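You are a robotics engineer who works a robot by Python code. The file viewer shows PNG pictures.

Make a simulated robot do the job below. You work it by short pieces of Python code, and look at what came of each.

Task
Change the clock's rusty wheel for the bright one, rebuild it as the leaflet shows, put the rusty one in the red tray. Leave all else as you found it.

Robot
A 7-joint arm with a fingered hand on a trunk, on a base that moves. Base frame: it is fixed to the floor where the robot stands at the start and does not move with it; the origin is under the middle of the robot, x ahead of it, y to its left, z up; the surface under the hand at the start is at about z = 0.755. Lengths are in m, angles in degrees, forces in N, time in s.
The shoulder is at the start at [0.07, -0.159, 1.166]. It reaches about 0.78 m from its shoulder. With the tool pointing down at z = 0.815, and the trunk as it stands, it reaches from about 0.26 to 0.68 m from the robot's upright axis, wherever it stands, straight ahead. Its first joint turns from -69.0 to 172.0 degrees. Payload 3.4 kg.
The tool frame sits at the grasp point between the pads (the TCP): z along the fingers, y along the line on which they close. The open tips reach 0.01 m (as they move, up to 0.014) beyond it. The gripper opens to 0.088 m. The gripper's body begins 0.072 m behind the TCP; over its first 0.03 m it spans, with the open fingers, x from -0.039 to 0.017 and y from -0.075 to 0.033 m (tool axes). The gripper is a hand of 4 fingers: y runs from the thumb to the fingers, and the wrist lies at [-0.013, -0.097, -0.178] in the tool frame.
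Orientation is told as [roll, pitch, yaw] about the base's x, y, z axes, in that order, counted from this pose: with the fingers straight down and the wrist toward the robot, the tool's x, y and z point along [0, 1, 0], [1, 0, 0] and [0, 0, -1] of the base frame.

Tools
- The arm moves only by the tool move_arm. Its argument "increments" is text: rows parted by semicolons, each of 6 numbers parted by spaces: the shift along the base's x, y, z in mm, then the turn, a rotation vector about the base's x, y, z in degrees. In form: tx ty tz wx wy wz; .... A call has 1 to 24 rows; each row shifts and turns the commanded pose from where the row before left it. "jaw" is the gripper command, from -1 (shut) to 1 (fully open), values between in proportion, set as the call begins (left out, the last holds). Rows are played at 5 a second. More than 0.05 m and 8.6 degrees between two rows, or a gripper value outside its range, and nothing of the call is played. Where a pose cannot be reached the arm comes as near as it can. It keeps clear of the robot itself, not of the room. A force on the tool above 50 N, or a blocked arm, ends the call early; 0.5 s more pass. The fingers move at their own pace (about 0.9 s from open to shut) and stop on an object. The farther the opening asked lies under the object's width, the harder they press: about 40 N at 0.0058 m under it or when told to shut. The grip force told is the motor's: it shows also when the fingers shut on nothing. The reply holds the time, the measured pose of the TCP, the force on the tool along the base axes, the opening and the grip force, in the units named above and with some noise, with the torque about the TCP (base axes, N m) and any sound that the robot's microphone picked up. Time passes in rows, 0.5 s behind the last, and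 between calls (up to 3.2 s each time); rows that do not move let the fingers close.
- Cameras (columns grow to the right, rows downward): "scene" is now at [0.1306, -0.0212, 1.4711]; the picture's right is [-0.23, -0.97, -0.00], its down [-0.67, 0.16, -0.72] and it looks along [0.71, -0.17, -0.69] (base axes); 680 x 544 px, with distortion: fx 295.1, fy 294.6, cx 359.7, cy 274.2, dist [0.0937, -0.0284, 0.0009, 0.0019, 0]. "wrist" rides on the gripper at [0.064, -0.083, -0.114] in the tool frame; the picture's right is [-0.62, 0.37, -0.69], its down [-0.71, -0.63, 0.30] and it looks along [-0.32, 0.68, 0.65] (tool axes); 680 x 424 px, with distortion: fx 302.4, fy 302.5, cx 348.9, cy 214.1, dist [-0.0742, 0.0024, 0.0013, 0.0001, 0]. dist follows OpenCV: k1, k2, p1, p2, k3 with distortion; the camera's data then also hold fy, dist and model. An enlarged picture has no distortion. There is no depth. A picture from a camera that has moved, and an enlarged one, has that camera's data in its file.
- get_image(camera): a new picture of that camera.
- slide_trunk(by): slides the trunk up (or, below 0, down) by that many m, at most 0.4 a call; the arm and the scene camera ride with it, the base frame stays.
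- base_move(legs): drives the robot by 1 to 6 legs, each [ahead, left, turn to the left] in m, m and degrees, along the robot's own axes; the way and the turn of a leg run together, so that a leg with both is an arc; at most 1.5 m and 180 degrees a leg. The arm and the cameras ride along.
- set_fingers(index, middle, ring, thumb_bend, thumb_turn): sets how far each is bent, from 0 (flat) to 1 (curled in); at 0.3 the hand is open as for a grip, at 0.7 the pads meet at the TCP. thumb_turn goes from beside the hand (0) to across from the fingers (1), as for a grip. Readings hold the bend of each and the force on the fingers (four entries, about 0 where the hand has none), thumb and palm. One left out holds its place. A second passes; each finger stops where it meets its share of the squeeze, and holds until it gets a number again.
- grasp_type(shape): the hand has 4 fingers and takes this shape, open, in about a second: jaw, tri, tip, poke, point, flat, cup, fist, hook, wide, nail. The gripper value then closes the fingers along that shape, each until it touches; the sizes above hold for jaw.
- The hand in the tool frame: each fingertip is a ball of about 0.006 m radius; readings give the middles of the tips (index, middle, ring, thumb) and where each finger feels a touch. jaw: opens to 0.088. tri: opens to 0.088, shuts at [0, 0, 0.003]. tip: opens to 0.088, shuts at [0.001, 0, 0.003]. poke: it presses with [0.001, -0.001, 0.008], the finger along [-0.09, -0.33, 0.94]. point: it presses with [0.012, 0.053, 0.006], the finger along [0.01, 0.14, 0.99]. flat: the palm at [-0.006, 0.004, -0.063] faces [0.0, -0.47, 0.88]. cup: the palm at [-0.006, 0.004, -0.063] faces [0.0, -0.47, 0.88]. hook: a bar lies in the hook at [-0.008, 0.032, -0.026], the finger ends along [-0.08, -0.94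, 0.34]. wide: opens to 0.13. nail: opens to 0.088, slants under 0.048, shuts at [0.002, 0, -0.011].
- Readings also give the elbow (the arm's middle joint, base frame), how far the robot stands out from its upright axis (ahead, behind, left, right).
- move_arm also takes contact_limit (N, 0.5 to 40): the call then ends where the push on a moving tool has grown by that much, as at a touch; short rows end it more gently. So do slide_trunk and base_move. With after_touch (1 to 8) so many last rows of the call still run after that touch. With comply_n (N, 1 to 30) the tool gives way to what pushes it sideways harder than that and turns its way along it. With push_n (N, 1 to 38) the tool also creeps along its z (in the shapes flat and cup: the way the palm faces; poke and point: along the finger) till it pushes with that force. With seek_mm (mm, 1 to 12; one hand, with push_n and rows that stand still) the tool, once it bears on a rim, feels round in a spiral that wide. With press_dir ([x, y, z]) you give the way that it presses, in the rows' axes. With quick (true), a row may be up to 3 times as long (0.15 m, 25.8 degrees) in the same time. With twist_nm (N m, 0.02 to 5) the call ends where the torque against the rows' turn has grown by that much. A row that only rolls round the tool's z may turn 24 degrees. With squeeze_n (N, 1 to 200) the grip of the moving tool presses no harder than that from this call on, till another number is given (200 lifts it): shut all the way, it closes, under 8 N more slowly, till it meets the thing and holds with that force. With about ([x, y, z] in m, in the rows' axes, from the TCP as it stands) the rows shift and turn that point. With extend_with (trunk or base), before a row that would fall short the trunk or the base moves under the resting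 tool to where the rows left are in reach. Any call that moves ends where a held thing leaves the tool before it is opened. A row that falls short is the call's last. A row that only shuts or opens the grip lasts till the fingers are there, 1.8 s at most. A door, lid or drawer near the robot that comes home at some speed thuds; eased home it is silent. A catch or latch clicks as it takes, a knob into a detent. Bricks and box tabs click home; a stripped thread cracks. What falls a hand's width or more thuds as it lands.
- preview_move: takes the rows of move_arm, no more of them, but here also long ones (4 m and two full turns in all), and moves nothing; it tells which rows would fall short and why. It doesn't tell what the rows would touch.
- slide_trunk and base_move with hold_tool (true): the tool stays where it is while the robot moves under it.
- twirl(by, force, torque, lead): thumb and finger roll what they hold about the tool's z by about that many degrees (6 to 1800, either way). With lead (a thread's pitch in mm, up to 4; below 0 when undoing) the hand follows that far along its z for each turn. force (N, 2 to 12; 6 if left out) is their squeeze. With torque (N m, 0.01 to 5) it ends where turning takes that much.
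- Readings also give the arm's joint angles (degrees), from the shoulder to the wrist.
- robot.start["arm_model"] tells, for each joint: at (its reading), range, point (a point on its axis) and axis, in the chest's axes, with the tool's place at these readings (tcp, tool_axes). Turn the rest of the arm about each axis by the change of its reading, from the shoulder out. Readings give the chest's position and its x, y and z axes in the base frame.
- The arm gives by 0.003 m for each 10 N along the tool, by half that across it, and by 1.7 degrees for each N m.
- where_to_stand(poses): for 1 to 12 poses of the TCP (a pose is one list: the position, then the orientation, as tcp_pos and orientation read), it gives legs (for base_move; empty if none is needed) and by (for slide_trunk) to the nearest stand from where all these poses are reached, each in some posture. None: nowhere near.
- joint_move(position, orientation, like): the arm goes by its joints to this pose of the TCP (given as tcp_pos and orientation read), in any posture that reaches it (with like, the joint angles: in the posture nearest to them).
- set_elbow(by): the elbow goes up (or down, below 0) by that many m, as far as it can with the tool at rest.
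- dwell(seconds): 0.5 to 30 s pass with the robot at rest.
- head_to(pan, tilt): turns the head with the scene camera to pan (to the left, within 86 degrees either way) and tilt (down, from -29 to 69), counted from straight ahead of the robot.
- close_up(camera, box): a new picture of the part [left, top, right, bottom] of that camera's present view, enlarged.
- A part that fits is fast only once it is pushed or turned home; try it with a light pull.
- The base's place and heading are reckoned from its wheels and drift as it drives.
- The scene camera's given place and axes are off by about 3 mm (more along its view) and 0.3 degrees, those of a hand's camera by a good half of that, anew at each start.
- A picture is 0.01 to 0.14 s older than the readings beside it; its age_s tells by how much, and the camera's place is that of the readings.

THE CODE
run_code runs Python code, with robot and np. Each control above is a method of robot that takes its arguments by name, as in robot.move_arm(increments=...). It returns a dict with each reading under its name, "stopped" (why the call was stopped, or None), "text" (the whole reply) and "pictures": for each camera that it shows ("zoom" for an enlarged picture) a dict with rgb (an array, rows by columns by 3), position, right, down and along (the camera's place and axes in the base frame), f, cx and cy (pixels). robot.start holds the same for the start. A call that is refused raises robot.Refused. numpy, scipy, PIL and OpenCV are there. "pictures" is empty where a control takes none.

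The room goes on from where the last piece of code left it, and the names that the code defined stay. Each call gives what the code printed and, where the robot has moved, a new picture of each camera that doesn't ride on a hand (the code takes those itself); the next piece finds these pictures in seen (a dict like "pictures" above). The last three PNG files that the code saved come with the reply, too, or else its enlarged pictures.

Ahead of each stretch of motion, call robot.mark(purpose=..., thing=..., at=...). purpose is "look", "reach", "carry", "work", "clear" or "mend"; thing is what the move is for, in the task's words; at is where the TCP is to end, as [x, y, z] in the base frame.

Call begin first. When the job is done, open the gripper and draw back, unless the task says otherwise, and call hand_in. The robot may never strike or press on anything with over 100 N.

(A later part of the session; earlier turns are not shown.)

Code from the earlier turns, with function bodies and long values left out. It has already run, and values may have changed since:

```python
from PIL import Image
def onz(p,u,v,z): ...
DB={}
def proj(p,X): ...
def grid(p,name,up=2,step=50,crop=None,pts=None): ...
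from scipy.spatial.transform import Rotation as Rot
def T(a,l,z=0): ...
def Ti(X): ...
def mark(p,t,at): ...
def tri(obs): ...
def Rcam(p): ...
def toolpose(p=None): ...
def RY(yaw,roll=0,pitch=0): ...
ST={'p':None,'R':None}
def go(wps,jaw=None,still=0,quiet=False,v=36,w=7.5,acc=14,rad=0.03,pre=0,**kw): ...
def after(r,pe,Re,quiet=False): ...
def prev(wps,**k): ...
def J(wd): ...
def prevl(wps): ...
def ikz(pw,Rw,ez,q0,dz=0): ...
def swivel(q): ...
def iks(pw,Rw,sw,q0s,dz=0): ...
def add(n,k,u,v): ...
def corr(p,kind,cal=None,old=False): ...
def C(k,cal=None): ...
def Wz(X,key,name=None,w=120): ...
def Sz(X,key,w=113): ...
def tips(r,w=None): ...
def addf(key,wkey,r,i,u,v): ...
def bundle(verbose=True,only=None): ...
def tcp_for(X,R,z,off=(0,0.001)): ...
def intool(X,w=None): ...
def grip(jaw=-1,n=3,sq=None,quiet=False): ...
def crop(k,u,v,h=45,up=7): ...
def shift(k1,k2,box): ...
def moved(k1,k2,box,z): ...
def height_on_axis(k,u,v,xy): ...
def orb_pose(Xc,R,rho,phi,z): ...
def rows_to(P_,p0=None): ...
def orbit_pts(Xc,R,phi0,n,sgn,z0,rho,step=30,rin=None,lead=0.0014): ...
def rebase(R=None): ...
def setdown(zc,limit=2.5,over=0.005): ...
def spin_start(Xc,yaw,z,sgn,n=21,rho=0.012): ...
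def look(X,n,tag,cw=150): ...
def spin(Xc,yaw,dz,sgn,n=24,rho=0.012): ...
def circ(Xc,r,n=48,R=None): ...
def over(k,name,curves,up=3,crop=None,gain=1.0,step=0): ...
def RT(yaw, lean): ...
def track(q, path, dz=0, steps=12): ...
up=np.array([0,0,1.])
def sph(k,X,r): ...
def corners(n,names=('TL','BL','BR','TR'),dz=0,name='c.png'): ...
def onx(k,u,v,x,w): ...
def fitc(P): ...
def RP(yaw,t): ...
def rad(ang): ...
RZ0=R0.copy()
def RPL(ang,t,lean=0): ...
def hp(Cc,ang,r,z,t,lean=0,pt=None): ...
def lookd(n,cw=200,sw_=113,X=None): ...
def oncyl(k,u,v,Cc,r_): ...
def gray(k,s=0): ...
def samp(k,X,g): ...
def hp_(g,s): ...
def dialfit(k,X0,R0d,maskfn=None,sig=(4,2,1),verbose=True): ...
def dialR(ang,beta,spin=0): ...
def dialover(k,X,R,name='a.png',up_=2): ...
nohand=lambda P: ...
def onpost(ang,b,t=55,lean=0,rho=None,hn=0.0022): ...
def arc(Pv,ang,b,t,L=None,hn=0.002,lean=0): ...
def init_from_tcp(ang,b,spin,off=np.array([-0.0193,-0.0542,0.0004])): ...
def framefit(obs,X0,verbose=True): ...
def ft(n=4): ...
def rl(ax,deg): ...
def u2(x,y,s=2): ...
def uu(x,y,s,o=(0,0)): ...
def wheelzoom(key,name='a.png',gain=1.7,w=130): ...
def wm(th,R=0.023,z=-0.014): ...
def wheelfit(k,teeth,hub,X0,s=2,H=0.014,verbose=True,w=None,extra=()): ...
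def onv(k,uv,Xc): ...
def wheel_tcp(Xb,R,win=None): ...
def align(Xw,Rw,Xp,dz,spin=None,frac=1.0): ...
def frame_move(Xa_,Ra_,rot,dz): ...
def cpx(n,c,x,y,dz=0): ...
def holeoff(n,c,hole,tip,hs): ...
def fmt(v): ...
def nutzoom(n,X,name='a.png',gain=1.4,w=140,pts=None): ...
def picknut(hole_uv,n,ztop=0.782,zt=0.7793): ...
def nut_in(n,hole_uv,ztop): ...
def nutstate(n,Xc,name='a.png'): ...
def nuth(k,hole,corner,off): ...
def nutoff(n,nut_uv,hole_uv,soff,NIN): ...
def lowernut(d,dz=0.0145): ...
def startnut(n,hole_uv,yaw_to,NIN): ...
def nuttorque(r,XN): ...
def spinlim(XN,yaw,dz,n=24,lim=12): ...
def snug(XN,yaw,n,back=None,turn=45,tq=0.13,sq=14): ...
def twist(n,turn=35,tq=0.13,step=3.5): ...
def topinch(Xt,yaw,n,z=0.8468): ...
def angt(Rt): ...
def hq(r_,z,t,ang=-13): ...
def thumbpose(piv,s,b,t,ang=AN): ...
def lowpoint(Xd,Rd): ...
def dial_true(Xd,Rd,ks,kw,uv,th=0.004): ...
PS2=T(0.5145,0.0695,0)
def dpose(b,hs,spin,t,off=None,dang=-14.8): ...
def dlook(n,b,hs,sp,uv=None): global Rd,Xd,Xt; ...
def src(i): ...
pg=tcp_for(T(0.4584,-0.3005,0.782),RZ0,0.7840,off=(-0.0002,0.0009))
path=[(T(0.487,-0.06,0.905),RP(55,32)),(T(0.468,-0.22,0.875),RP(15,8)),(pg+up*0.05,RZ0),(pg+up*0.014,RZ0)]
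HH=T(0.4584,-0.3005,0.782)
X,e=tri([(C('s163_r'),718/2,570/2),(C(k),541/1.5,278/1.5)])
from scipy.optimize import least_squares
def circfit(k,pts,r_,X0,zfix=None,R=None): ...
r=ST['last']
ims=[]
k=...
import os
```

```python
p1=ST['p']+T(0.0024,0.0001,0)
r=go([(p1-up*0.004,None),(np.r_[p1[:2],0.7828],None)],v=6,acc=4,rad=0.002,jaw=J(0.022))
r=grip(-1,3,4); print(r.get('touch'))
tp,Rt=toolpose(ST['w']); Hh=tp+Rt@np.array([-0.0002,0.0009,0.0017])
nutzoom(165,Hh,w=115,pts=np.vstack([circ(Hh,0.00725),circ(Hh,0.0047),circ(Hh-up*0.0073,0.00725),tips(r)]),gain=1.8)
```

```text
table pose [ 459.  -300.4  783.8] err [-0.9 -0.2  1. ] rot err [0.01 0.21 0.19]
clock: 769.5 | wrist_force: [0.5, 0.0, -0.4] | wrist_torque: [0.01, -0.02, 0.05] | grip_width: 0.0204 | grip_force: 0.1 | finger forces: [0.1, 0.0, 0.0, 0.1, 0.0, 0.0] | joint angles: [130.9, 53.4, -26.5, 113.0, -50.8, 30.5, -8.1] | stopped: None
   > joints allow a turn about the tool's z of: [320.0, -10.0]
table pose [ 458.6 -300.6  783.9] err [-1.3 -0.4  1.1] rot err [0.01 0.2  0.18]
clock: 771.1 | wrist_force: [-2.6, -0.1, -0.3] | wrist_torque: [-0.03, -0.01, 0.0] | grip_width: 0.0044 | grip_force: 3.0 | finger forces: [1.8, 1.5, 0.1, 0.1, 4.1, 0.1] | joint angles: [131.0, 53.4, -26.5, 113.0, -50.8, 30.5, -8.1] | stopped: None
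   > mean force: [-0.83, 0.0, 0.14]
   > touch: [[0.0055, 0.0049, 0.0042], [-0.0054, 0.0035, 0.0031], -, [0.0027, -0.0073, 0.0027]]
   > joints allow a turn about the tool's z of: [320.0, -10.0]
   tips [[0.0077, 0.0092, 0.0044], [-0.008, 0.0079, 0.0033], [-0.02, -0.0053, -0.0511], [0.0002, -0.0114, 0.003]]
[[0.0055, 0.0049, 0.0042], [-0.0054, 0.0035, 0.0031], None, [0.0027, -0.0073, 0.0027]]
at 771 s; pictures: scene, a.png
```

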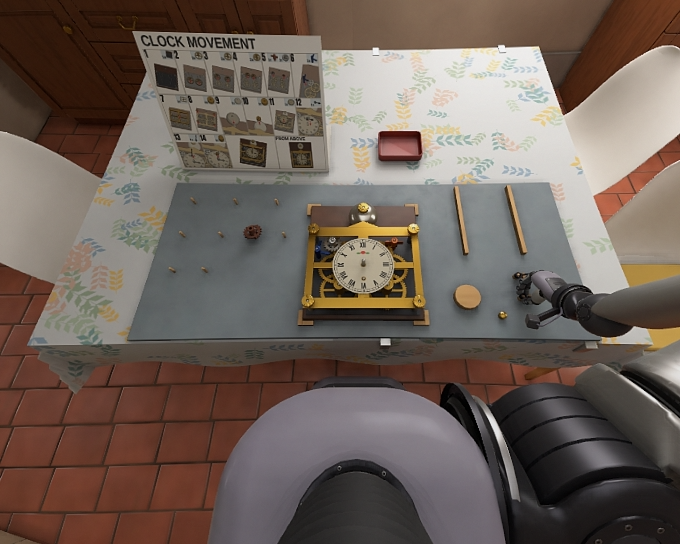

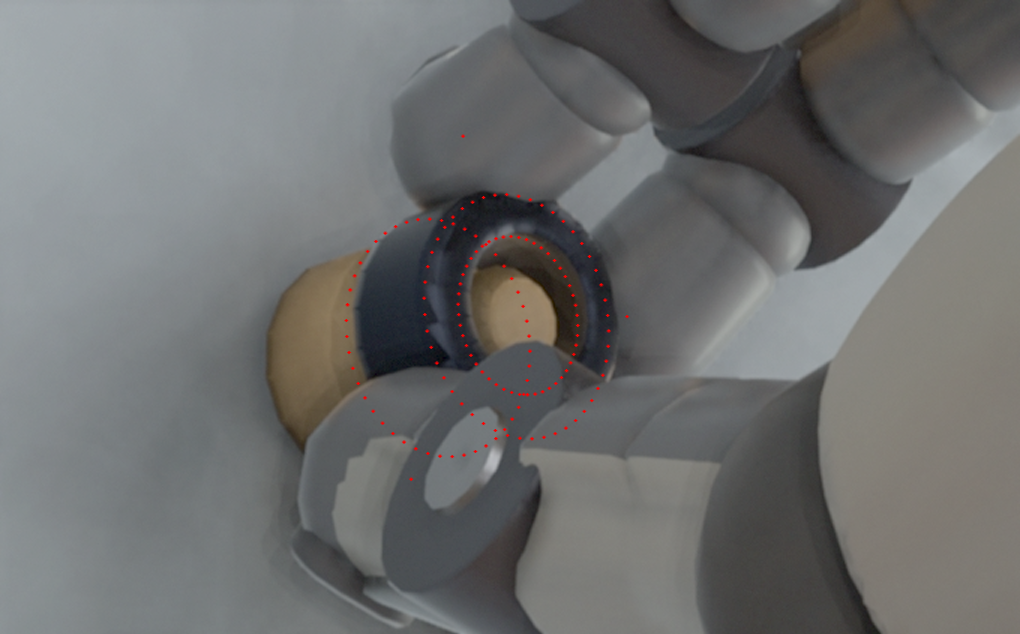

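```python
ph=tcp_for(PS2,RZ0,0.8755,off=(-0.0003,0.0010))
mark('carry','hour hand',np.r_[ph[:2],0.8485])
p0=ST['p'].copy()
r=go([(p0+up*0.011,None)],v=3.5,acc=2.5,contact_limit=3); print(r.get('touch'))
tp,Rt=toolpose(ST['w']); Hh=tp+Rt@np.array([-0.0002,0.0009,0.0017])
nutzoom(166,Hh,w=115,name='b.png',pts=np.vstack([circ(Hh,0.00725),circ(Hh,0.0047),circ(Hh-up*0.0073,0.00725),tips(r)]),gain=1.8)
ok=r['stopped'] is None and r['grip_force']>2 and r.get('touch') is not None
if ok:
    wps=[(p0+up*0.055,None),(T(0.477,-0.17,0.893),None),(ph+up*0.022+T(-0.002,-0.02),None),(ph+up*0.002,None)]
    r=go(wps,v=28,acc=8,rad=0.04,still=2); print(r.get('touch'),r['fingertips'],r['elbow'])
    tp,Rt=toolpose(ST['w']); Hh=tp+Rt@np.array([-0.0002,0.0009,0.0017])
    nutzoom(167,Hh-up*0.008,w=115,pts=np.vstack([circ(Hh,0.00725),circ(Hh,0.0047),circ(Hh-up*0.0073,0.00725),circ(PS2+up*0.8622,0.002,16),circ(PS2+up*0.8393,0.0038,24),tips(r)]),gain=1.8)
```

```text
table pose [ 459.8 -298.7  793.8] err [-0.1  1.5 -0. ] rot err [-0.04  0.05  0.04]
clock: 772.5 | wrist_force: [0.2, -0.9, -0.1] | wrist_torque: [0.0, -0.02, -0.03] | grip_width: 0.0051 | grip_force: 2.4 | finger forces: [2.4, 1.6, 0.0, 0.0, 3.6, 0.1] | joint angles: [134.0, 52.1, -28.8, 114.5, -51.5, 30.1, -7.0] | stopped: None
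   > touch: [[0.0063, 0.0064, 0.0039], [-0.0055, 0.0052, 0.003], -, [0.0017, -0.0056, 0.0033]]
   > joints allow a turn about the tool's z of: [310.0, -10.0]
[[0.0063, 0.0064, 0.0039], [-0.0055, 0.0052, 0.003], None, [0.0017, -0.0056, 0.0033]]
table pose [513.   70.1 878. ] err [-0.5  0.3  0.5] rot err [ 0.34 -0.03  0.01]
clock: 777.1 | wrist_force: [0.1, 0.7, 0.3] | wrist_torque: [-0.03, 0.0, 0.03] | grip_width: 0.0051 | grip_force: 3.5 | finger forces: [3.2, 1.7, 0.0, 0.0, 4.1, 0.0] | joint angles: [135.1, -12.2, 24.1, 130.1, 37.5, 37.8, -15.6] | stopped: None
   > mean force: [-0.22, -0.14, 0.08]
   > touch: [[0.0056, 0.0063, 0.0026], [-0.0053, 0.0053, 0.0023], -, [0.0015, -0.0065, 0.0025]]
   > joints allow a turn about the tool's z of: [10.0, -250.0]
[[0.0056, 0.0063, 0.0026], [-0.0053, 0.0053, 0.0023], None, [0.0015, -0.0065, 0.0025]] [[0.0079, 0.0104, 0.0032], [-0.0068, 0.008, 0.0042], [-0.0212, -0.0047, -0.054], [-0.0007, -0.0101, 0.0032]] [0.3832, -0.075, 1.3422]
at 777 s; pictures: scene, b.png, a.png
```

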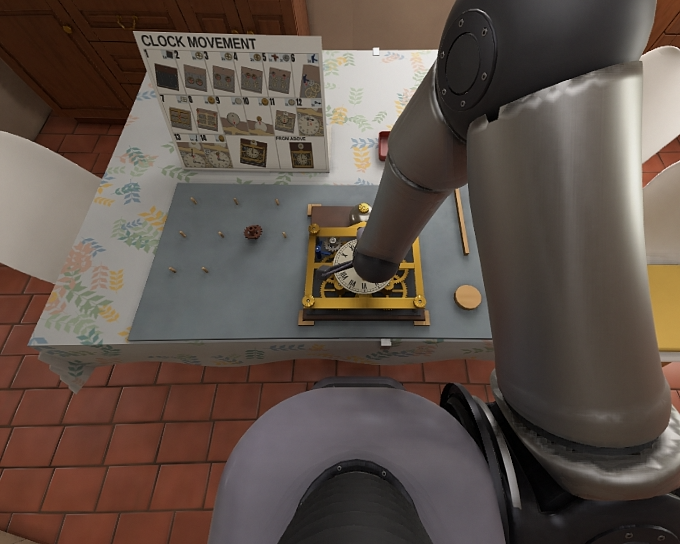

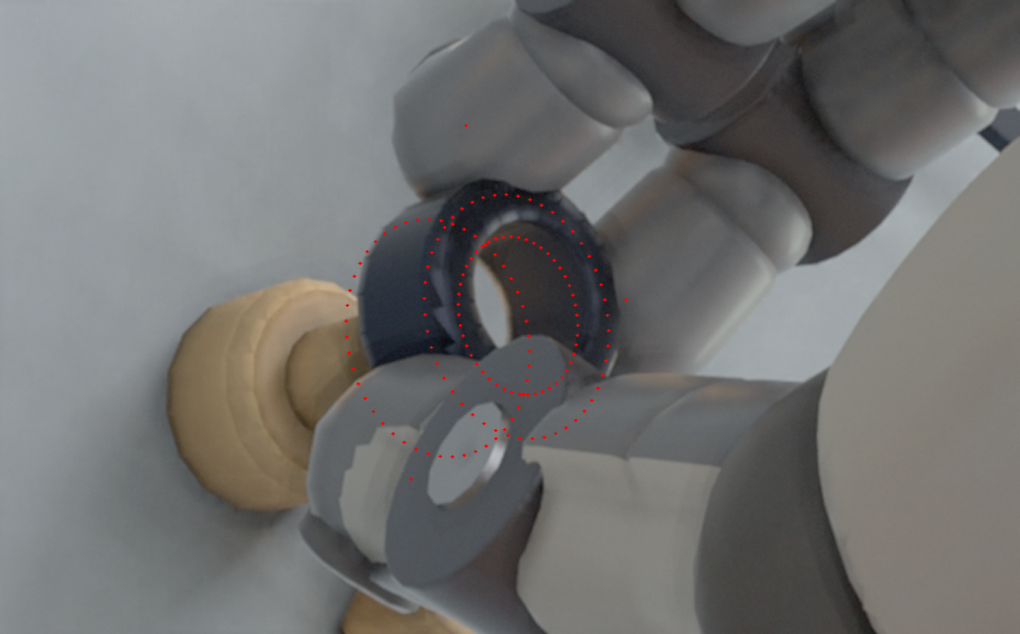

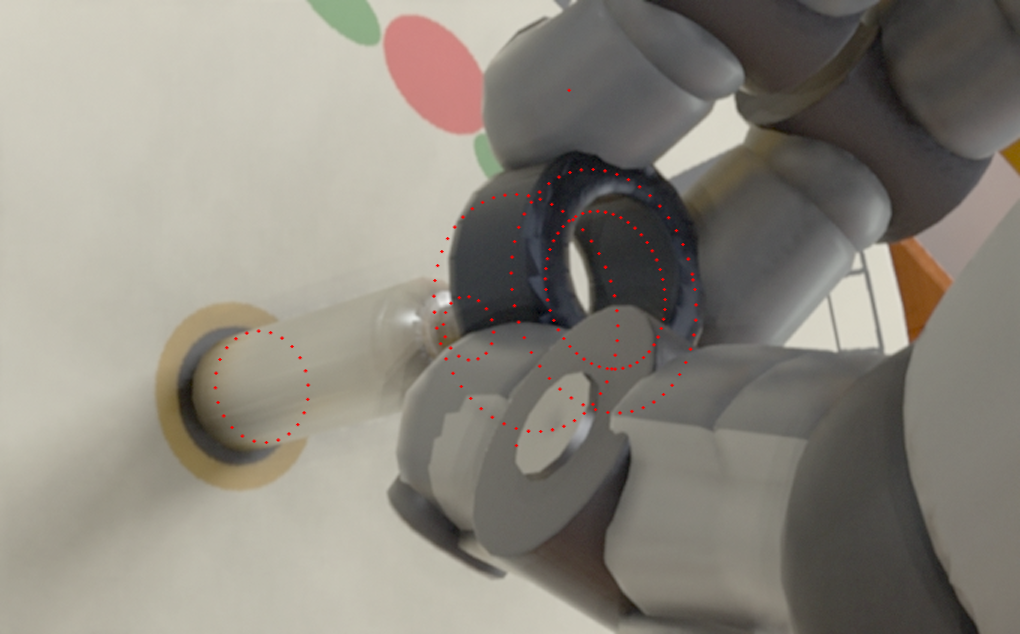

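```python
Wz(Hh-up*0.007+T(0,0,0),'w167_z',w=80)
p=dict(DB['w167_z']); p['rgb']=np.clip(255*(p['rgb']/255.)**(1/2.0),0,255).astype(np.uint8); grid(p,'a.png',up=2,step=50)
p=dict(DB['w167_n']); grid(p,'b.png',up=3,step=20,crop=(80,150,340,350))
Image.fromarray(ST['w']['rgb']).resize((1360,848),Image.LANCZOS).save('c.png')
```

```text
at 777 s; pictures: a.png, b.png, c.png
```

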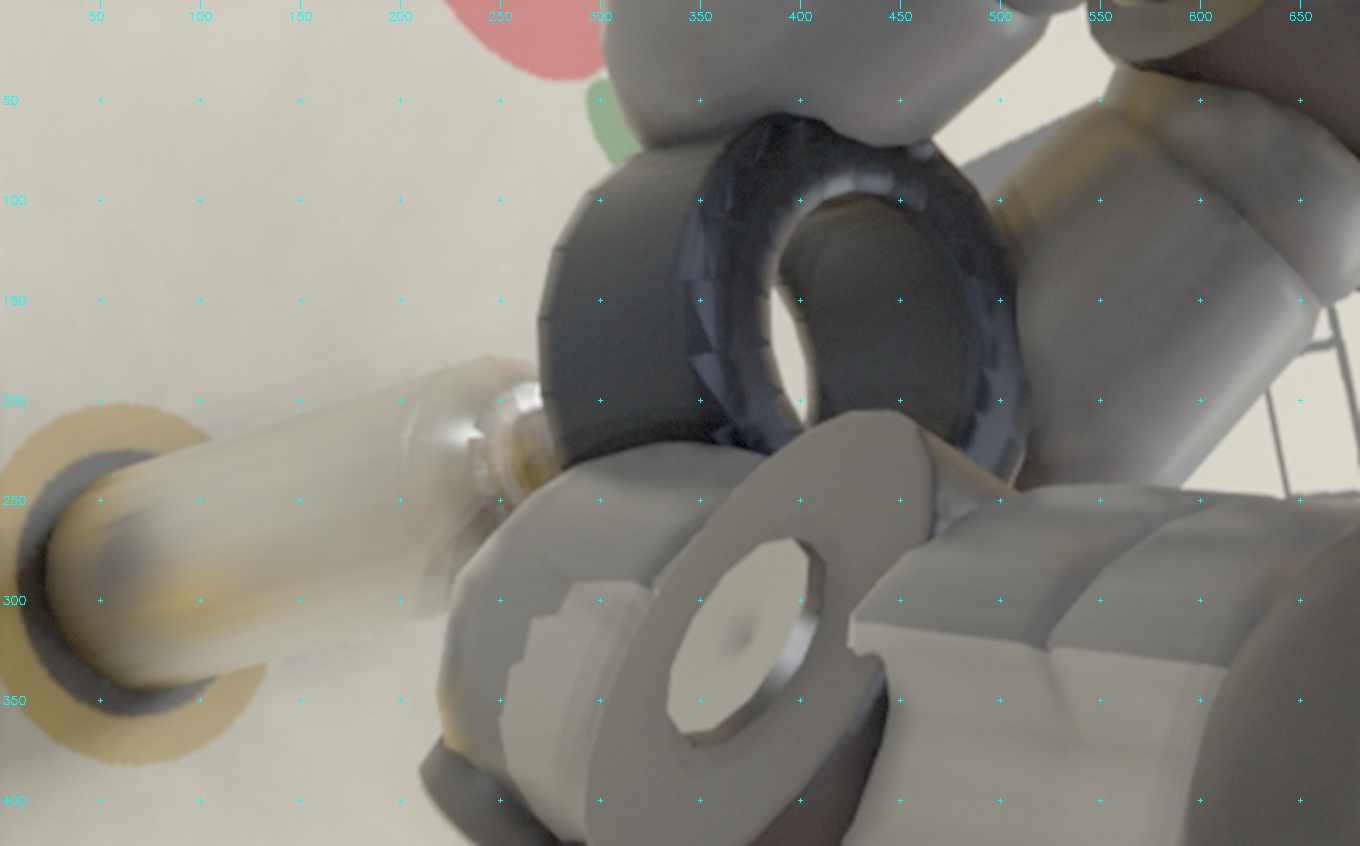

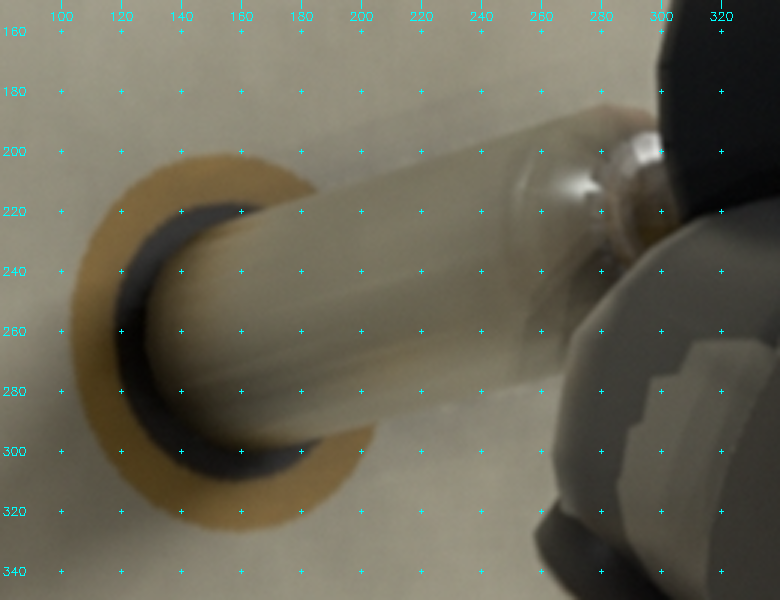

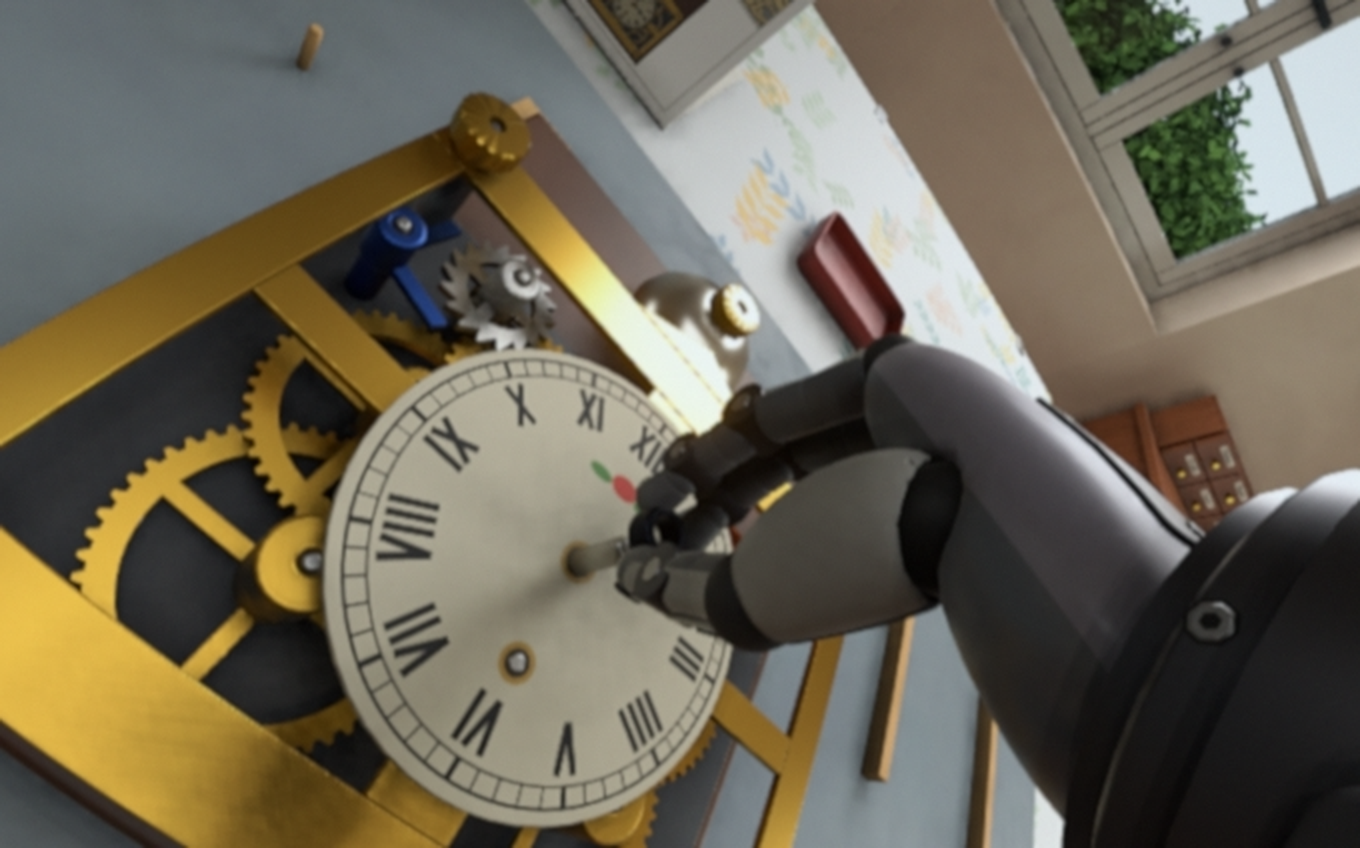

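```python
def hubfit(k,sets,X0,zprior=None,w=None,sz=0.7):
    # sets: list of (radius, depth below top, pts)
    def pose(x):
        return X0+T(x[0],x[1],x[2])/1000,Rot.from_rotvec(T(x[3],x[4],0)*np.pi/180).as_matrix()
    def f(x):
        X,R=pose(x); out=[]
        for r_,d,pts in sets:
            uv=proj(C(k),circ(X-R[:,2]*d,r_,720,R))
            for p in pts: out.append(np.min(np.linalg.norm(uv-np.array(p,float),axis=1)))
        if zprior is not None: out.append((X[2]-zprior)*1000/sz*2)
        return np.array(out)
    s=least_squares(f,np.zeros(5),jac=lambda x:np.stack([(f(x+e*0.05)-f(x-e*0.05))/0.1 for e in np.eye(5)],1)); X,R=pose(s.x)
    return X,R,np.sqrt(np.mean(s.fun**2))
k='w167_z'
sets=[(0.0044,0.0005,[(428,97),(402,106),(389,130),(385,160),(390,190),(401,212),(460,108),(476,135),(485,165),(485,195),(478,218)]),
(0.0073,0.0007,[(361,73),(345,105),(341,137),(345,172),(358,207)]),(0.0070,0.0002,[(467,71),(492,101),(507,140),(514,193),(511,225)]),
(0.0073,0.0066,[(322,75),(295,96),(277,125),(269,159),(272,196),(282,230)]),(0.0044,0.0068,[(389,135),(402,160),(408,190),(407,210)])]
tp,Rt=toolpose(ST['w'])
for zp in (None,tp[2]-0.0017,tp[2]-0.0025):
    X,R,e=hubfit(k,sets,Hh+T(0.001,0,0),zp,sz=0.2); print('hub top',(Ti(X)*1000).round(1),intool(X),'axis',Ti(R[:,2]).round(3),'bottom',(Ti(X-R[:,2]*0.0073)*1000).round(1),round(e,1))
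X,R,e=hubfit(k,sets,Hh+T(0.001,0,0),tp[2]-0.002,sz=0.4)
print('post base',(Ti(onz(C('w167_n'),161,262,0.8393))*1000).round(1),'tip',(Ti(onz(C('w167_n'),302,215,0.8622))*1000).round(1))
Pw=onz(C('w167_n'),161,262,0.8393)
over(k,'a.png',[circ(X-R[:,2]*d,r_,60,R) for r_,d,_ in sets]+[circ(Pw,0.004),circ(Pw+up*0.0202,0.004),circ(Pw+up*0.0229,0.002)],up=2,gain=2)
def maskw(P):
    return (P[:,0]*0.6-P[:,1]*0.0<0.012)&(P[:,1]>-0.02)|((P[:,0]<-0.03))
Xw,Rw=dialfit('w167',PS2+up*0.8393,dialR(0,0.01,0.9),maskw,sig=(4,2,1.5))
```

```text
hub top [511.2  73.3 883.1] [ 3.19 -1.87 -5.13] axis [ 0.073 -0.067  0.995] bottom [510.6  73.8 875.9] 2.5
hub top [515.7  70.1 877. ] [-0.01  2.69  1.02] axis [ 0.043 -0.043  0.998] bottom [515.4  70.4 869.7] 4.6
hub top [516.3  69.7 876.2] [-0.42  3.26  1.79] axis [ 0.039 -0.042  0.998] bottom [516.   70.  868.9] 5.0
post base [513.1  70.5 839.3] tip [514.   70.6 862.2]
dial centre [513.5  70.2 837.2] tilt 0.2 high side ang -61.5 spin 0.8 rms 0.046
at 777 s; pictures: a.png
```

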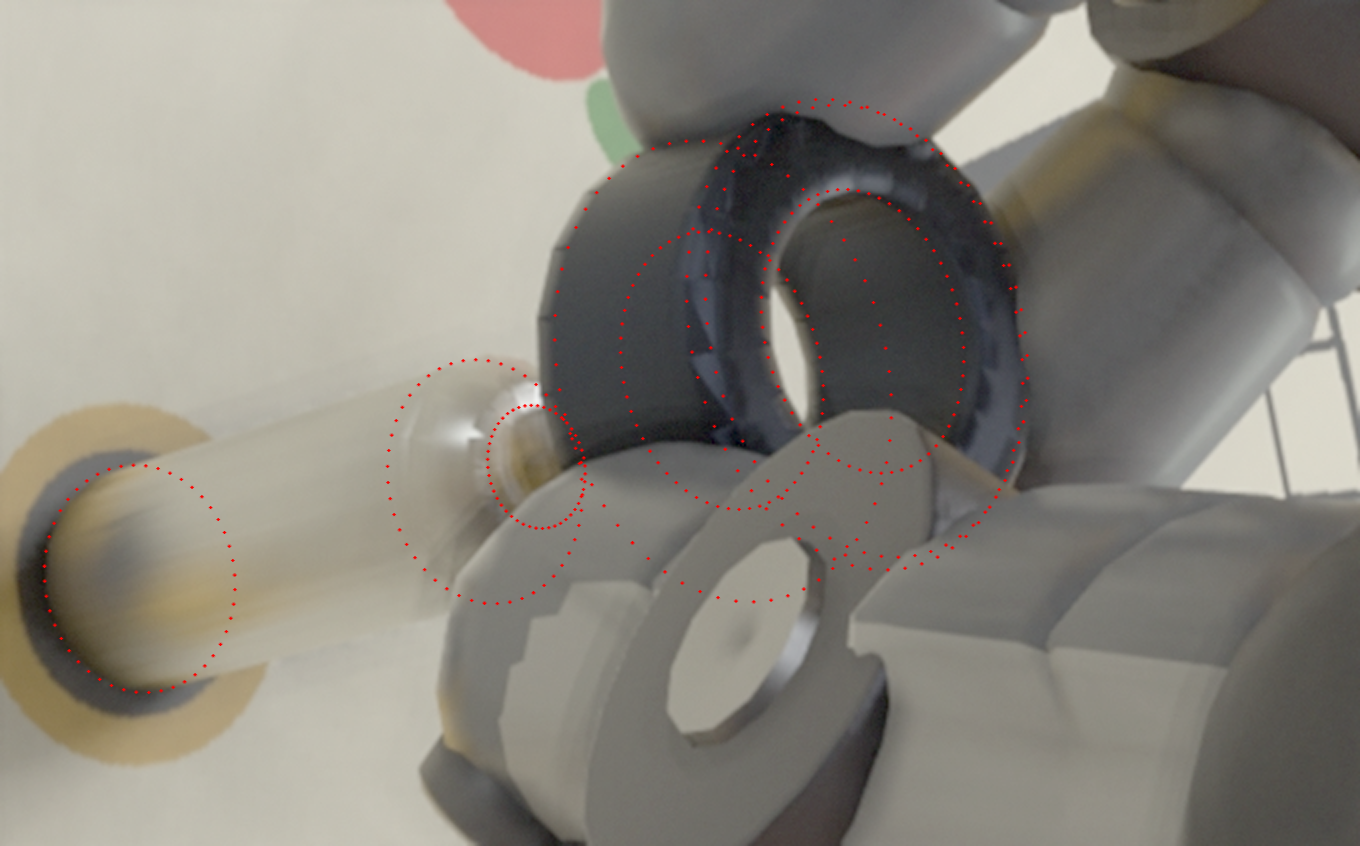

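```python
print('wedge on dial',(Ti(onz(C('w167_z'),505,78,0.8393)-PS2)*1000).round(1))
p1=ST['p']+T(-0.0007,-0.0006,-0.004)
r=go([(p1,None),(np.r_[p1[:2],0.8485],None)],v=3,acc=2.5,rad=0.001,still=1,contact_limit=2.5); print(r.get('touch'),r['fingertips'])
nutzoom(168,PS2+up*0.850,w=100,pts=np.vstack([circ(Pw,0.0073),circ(Pw+up*0.0073,0.0073),circ(Pw+up*0.0229,0.002,16),tips(r)]),gain=1.6)
```

```text
wedge on dial [ 40.7 -22.5 839.3]
table pose [511.7  68.2 849.7] err [-1.1 -1.   1.2] rot err [ 0.34  0.03 -0.03]
clock: 779.7 | wrist_force: [0.3, 0.1, 0.6] | wrist_torque: [-0.05, -0.02, 0.02] | grip_width: 0.0051 | grip_force: 4.0 | finger forces: [3.4, 1.9, 0.0, 0.0, 3.8, 0.0] | joint angles: [127.0, -9.6, 23.6, 127.7, 35.3, 43.4, -17.5] | stopped: None
   > touch: [[0.0069, 0.0054, 0.003], [-0.0031, 0.0057, 0.0027], -, [0.0015, -0.006, 0.0029]]
   > joints allow a turn about the tool's z of: [320.0, -250.0]
[[0.0069, 0.0054, 0.003], [-0.0031, 0.0057, 0.0027], None, [0.0015, -0.006, 0.0029]] [[0.0079, 0.0104, 0.0032], [-0.0068, 0.008, 0.0042], [-0.0212, -0.0047, -0.054], [-0.0007, -0.0101, 0.0032]]
at 780 s; pictures: scene, a.png
```

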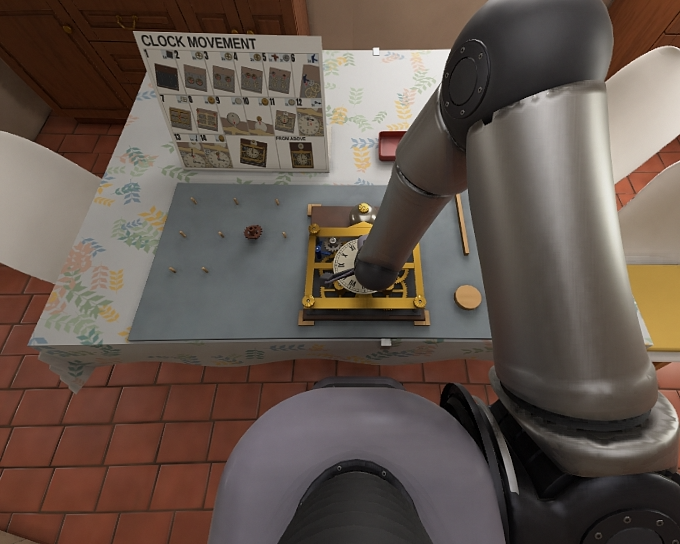

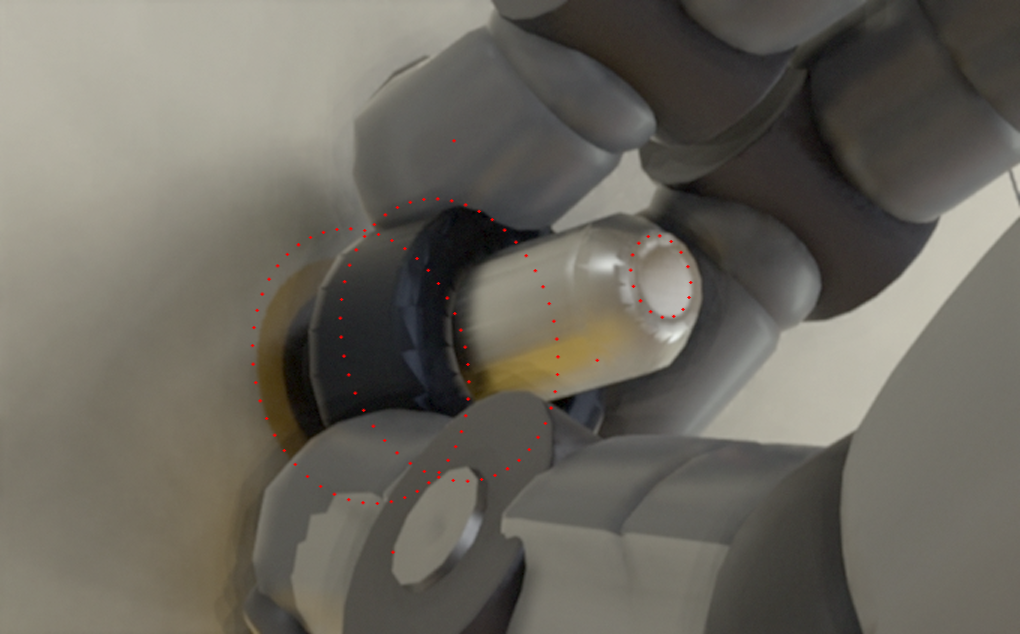

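```python
p0=ST['p'].copy()
mark('clear','hour hand',p0+up*0.03)
r=go([(p0-up*0.0005,None)],v=2,acc=2,jaw=J(0.028),still=2,quiet=True)
nutzoom(169,PS2+up*0.846,w=130,name='b.png',pts=np.vstack([circ(Pw,0.0073),circ(Pw+up*0.0075,0.0073),tips(r)]),gain=1.6)
r=go([(p0+T(0.0008,0.001,0.028),None)],v=10,acc=5)
nutzoom(170,PS2+up*0.843+T(0,-0.012),w=170,pts=np.vstack([circ(Pw,0.0073),circ(Pw+up*0.0075,0.0073),[Pw+T(0,-s,0.004) for s in np.arange(0.008,0.041,0.002)]]),gain=1.3)
```

```text
table pose [511.7  70.4 877.3] err [-1.9  0.2  0.8] rot err [ 0.39  0.06 -0.07]
clock: 782.9 | wrist_force: [0.6, 0.1, 0.5] | wrist_torque: [-0.01, -0.01, 0.0] | grip_width: 0.0256 | grip_force: 0.0 | finger forces: [0.0, 0.1, 0.0, 0.1, 0.0, 0.0] | joint angles: [133.6, -9.2, 25.3, 130.2, 39.0, 39.9, -19.5] | stopped: None
   > joints allow a turn about the tool's z of: [20.0, -250.0]
at 783 s; pictures: scene, b.png, a.png
```

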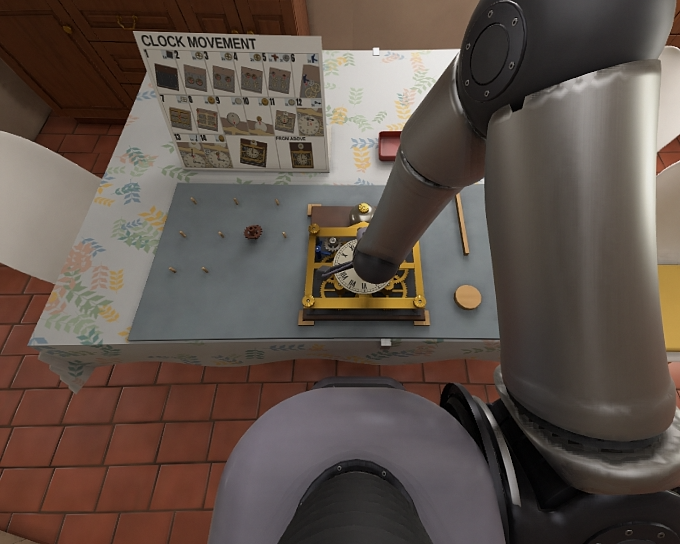

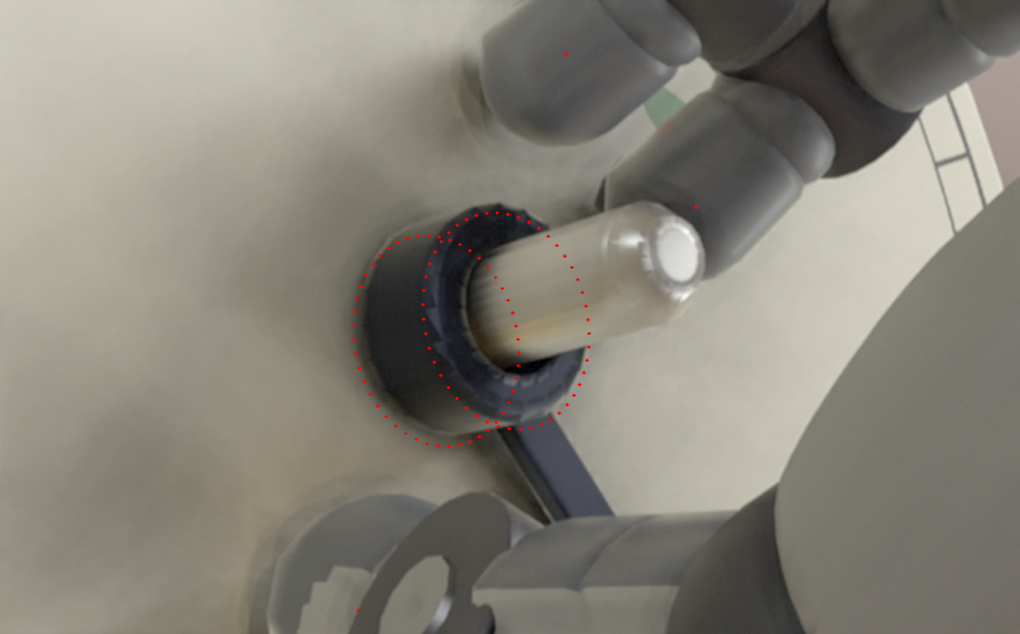

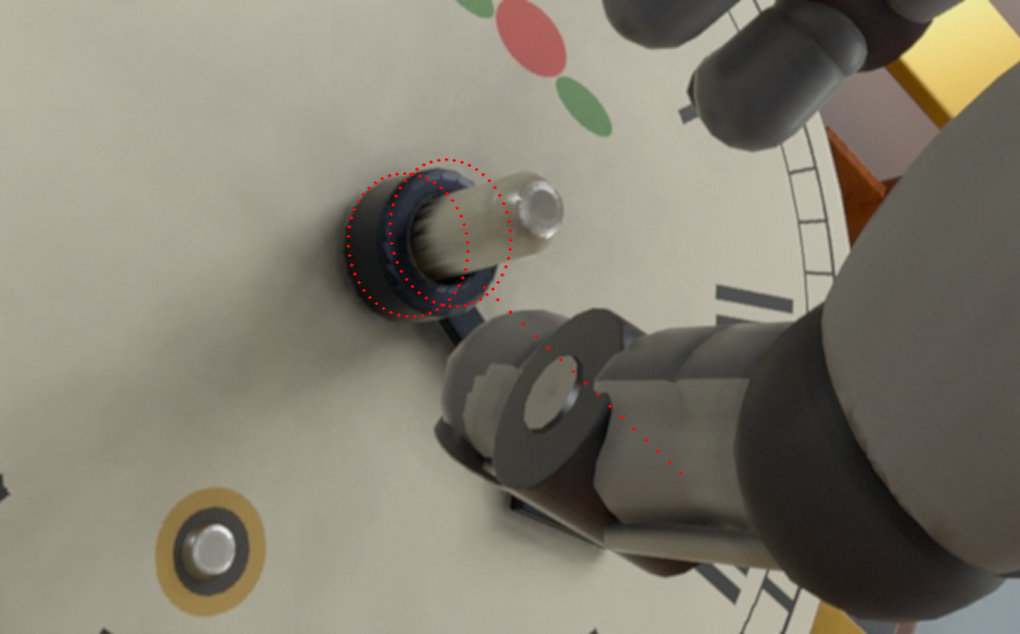

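```python
def armang(k,pts,z,cen=None):
    P=np.array([Ti(onz(C(k),u,v,z)) for u,v in pts])*1000
    d=P[-1]-P[0]; print(P.round(1).tolist(),'angle from 3 oclock (ccw +)',round(np.degrees(np.arctan2(d[0],-d[1])),1))
armang('w169_n',[(551/1.5,418/1.5),(611/1.5,514/1.5)],0.843)
armang('w169_n',[(513/1.5,431/1.5),(565/1.5,518/1.5)],0.843)
armang('w164_n',[(617/1.5,364/1.5),(722/1.5,477/1.5)],0.779)
armang('w164_n',[(578/1.5,395/1.5),(657/1.5,464/1.5)],0.779)
print('diamond corner',(Ti(onz(C('w170_n'),513/1.5,500/1.5,0.843)-onz(C('w170_n'),442/1.5,241/1.5,0.8468))*1000).round(1))
c=C('s45_c'); h=onz(c,342,281,0.8468)
for uv in ((487,259),(489,325),(548,293)): print((Ti(onz(c,*uv,0.843)-h)*1000).round(1))
print('post tip now',(Ti(onz(C('w170_n'),540/1.5,209/1.5,0.8622))*1000).round(1),(Ti(onz(C('w169_n'),677/1.5,254/1.5,0.8622))*1000).round(1),intool(onz(C('w169_n'),677/1.5,254/1.5,0.8622),DB['w169']),Ti(toolpose(DB['w169'])[0])*1000)
```

```text
[[512.5, 61.7, 843.0], [510.4, 53.7, 843.0]] angle from 3 oclock (ccw +) -14.9
[[509.6, 63.9, 843.0], [507.5, 57.0, 843.0]] angle from 3 oclock (ccw +) -16.5
[[462.6, -310.1, 779.0], [462.1, -321.5, 779.0]] angle from 3 oclock (ccw +) -2.2
[[458.8, -308.6, 779.0], [459.3, -316.4, 779.0]] angle from 3 oclock (ccw +) 3.6
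diamond corner [-13.4 -23.3  -3.8]
[  6.5 -27.8  -3.8]
[ -7.5 -27.9  -3.8]
[ -0.7 -39.3  -3.8]
post tip now [512.2  70.8 862.2] [514.8  70.4 862.2] [  1.05   2.58 -12.53] [512.18802173  69.40375105 849.66931636]
at 783 s; pictures: none, as the robot has not moved
```

```python
pg=T(0.5141,0.0695,0.8473)
mark('mend','hour hand',pg)
r=go([(pg+up*0.008,None),(pg,None)],v=8,acc=4,rad=0.003,jaw=J(0.022),contact_limit=2.5)
nutzoom(171,PS2+up*0.846,w=130,name='b.png',pts=tips(r),gain=1.6)
r=grip(-1,3,3); print(r.get('touch'))
nutzoom(172,PS2+up*0.846,w=130,name='a.png',pts=tips(r),gain=1.6)
```

```text
table pose [513.2  69.3 848. ] err [-0.9 -0.2  0.7] rot err [0.42 0.09 0.12]
clock: 784.8 | wrist_force: [-0.4, 0.5, 0.0] | wrist_torque: [0.01, -0.01, 0.01] | grip_width: 0.0209 | grip_force: 0.2 | finger forces: [0.0, 0.0, 0.0, 0.1, 0.0, 0.0] | joint angles: [126.8, -10.0, 23.6, 127.3, 35.4, 43.2, -17.4] | stopped: None
   > joints allow a turn about the tool's z of: [320.0, -250.0]
table pose [513.5  69.3 847.9] err [-0.6 -0.2  0.6] rot err [0.43 0.09 0.13]
clock: 786.3 | wrist_force: [0.6, 0.2, -0.7] | wrist_torque: [-0.02, 0.06, 0.0] | grip_width: 0.0051 | grip_force: 2.7 | finger forces: [3.3, 1.0, 0.0, 0.0, 4.1, 0.1] | joint angles: [126.8, -10.0, 23.6, 127.2, 35.4, 43.2, -17.4] | stopped: None
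   > mean force: [0.16, 0.2, 0.37]
   > touch: [[0.0059, 0.0063, 0.0046], [-0.0041, 0.0051, 0.0033], -, [0.001, -0.0064, 0.0028]]
   > joints allow a turn about the tool's z of: [320.0, -250.0]
   tips [[0.0077, 0.0091, 0.0043], [-0.0076, 0.0079, 0.0027], [-0.0216, -0.0058, -0.0498], [0.0002, -0.0107, 0.0026]]
[[0.0059, 0.0063, 0.0046], [-0.0041, 0.0051, 0.0033], None, [0.001, -0.0064, 0.0028]]
at 786 s; pictures: scene, b.png, a.png
```

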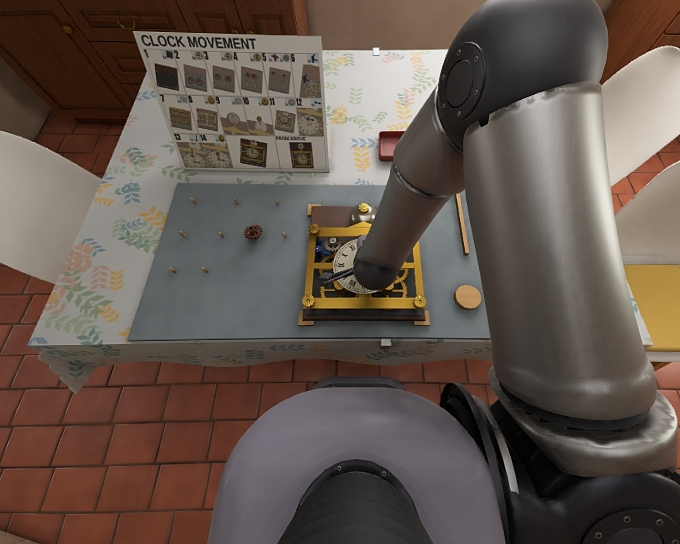

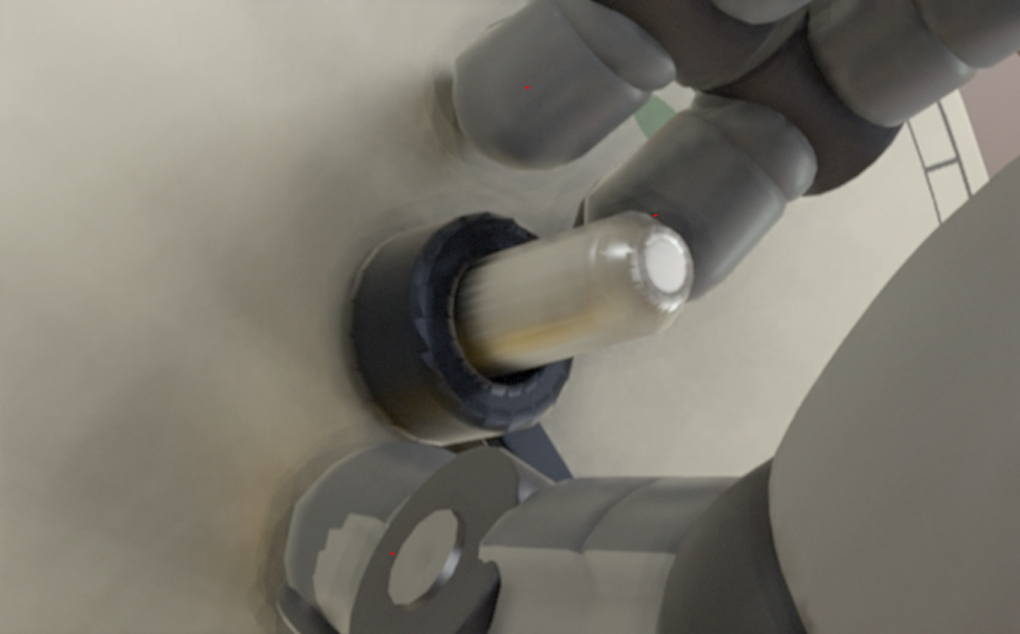

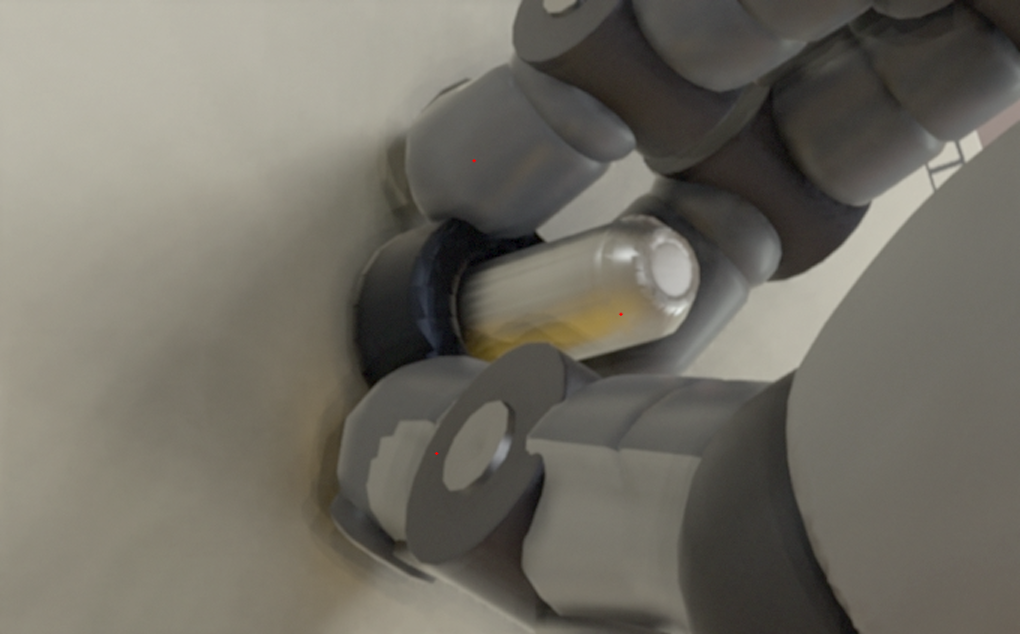

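```python
cen=ST['p']+ST['R']@np.array([0.0007,0.0010,0])
Rn=RY(15.5); pn=cen-Rn@np.array([0.0007,0.0010,0])
r=go([(pn,Rn)],w=3,v=3,still=1); print(r.get('touch'))
r=grip(J(0.028),2,quiet=True)
nutzoom(173,PS2+up*0.846,w=130,name='a.png',pts=[Pw+T(0,-s,0.0037) for s in np.arange(0.008,0.041,0.002)],gain=1.6)
```

```text
table pose [513.1  69.2 848.1] err [-1.2 -0.1  0.8] rot err [ 0.06 -0.05 -0.02]
clock: 788.1 | wrist_force: [-0.1, 0.5, 2.1] | wrist_torque: [0.01, 0.01, -0.01] | grip_width: 0.0064 | grip_force: 2.3 | finger forces: [3.5, 1.0, 0.0, 0.1, 4.2, 0.1] | joint angles: [126.1, -4.9, 20.4, 128.2, 17.5, 40.2, -21.3] | stopped: None
   > touch: [[0.0054, 0.0068, 0.0048], [-0.0039, 0.0038, 0.0035], -, [0.0014, -0.0063, 0.0027]]
   > joints allow a turn about the tool's z of: [340.0, -230.0]
[[0.0054, 0.0068, 0.0048], [-0.0039, 0.0038, 0.0035], None, [0.0014, -0.0063, 0.0027]]
at 790 s; pictures: scene, a.png
```

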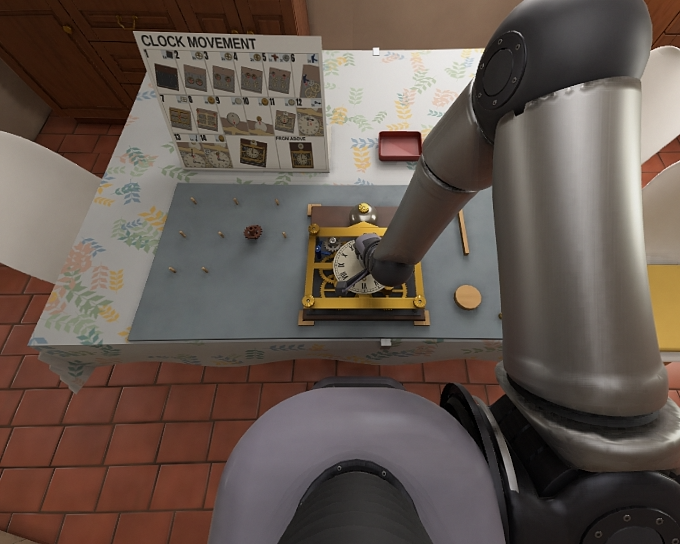

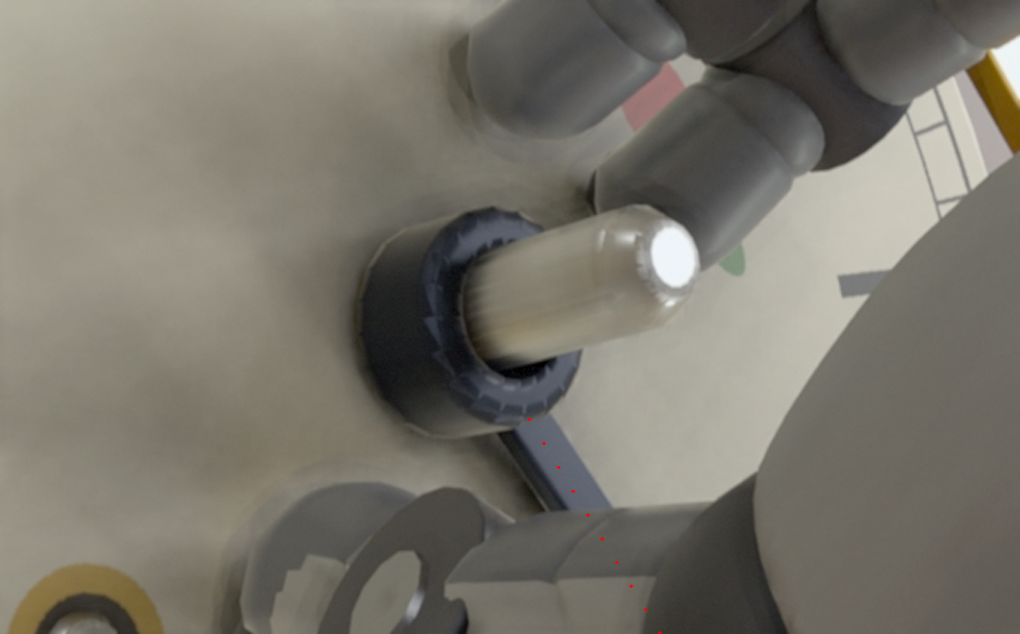

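```python
c=C('s164_h'); HM=onz(c,505/2,85/2,0.7835); print((Ti(HM)*1000).round(1),(Ti(onz(c,617/2,560/2,0.7835))*1000).round(1))
RM=RY(7)
pg=tcp_for(HM+T(0.001,0.0005,0),RM,0.7825,off=(0.0005,0.0010)); p0=ST['p'].copy()
path=[(p0+up*0.042,None),(T(0.513,-0.16,0.885),RY(10)),(pg+up*0.05,RM),(pg+up*0.015,RM)]
print(prevl(path+[(pg,RM)]))
mark('reach','minute hand',pg)
r=go(path,v=32,acc=9,rad=0.022,still=1); print(r['fingertips'],r['elbow'])
nutzoom(174,HM,w=115,pts=np.vstack([circ(HM,0.0073),circ(HM,0.0046),circ(HM-up*0.0075,0.0073),circ(np.r_[HM[:2],0.768],0.0075),tips(r)]),gain=1.7)
Sz(PS2+up*0.845,'s174_c',w=80); Image.fromarray(DB['s174_c']['rgb']).save('b.png')
Sz(HM+T(-0.005,-0.02,0),'s174_h',w=70); over('s174_h','c.png',[tips(r),circ(HM,0.0073)]+[circ(t,0.006,24,Rcam(DB['s174_h'])) for t in tips(r)[[0,1,3]]],up=2,gain=1.5)
```

```text
[ 511.5 -300.   783.5] [ 458.5 -299.9  783.5]
every row is in reach
table pose [ 510.2 -298.4  797.5] err [-1.4  1.7  0. ] rot err [ 0.17 -0.03 -0.01]
clock: 794.5 | wrist_force: [-0.5, 0.7, -0.2] | wrist_torque: [0.02, -0.01, 0.03] | grip_width: 0.0274 | grip_force: 0.1 | finger forces: [0.0, 0.0, 0.0, 0.0, 0.0, 0.0] | joint angles: [141.0, 68.0, -16.9, 105.4, -41.0, 8.0, -34.2] | stopped: None
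   > joints allow a turn about the tool's z of: [360.0, -40.0]
[[0.0072, 0.0202, 0.0031], [-0.007, 0.0197, 0.0025], [-0.021, -0.0051, -0.0464], [0.0, -0.021, 0.0025]] [0.192, -0.3796, 1.227]
at 795 s; pictures: scene, a.png, b.png, c.png
```

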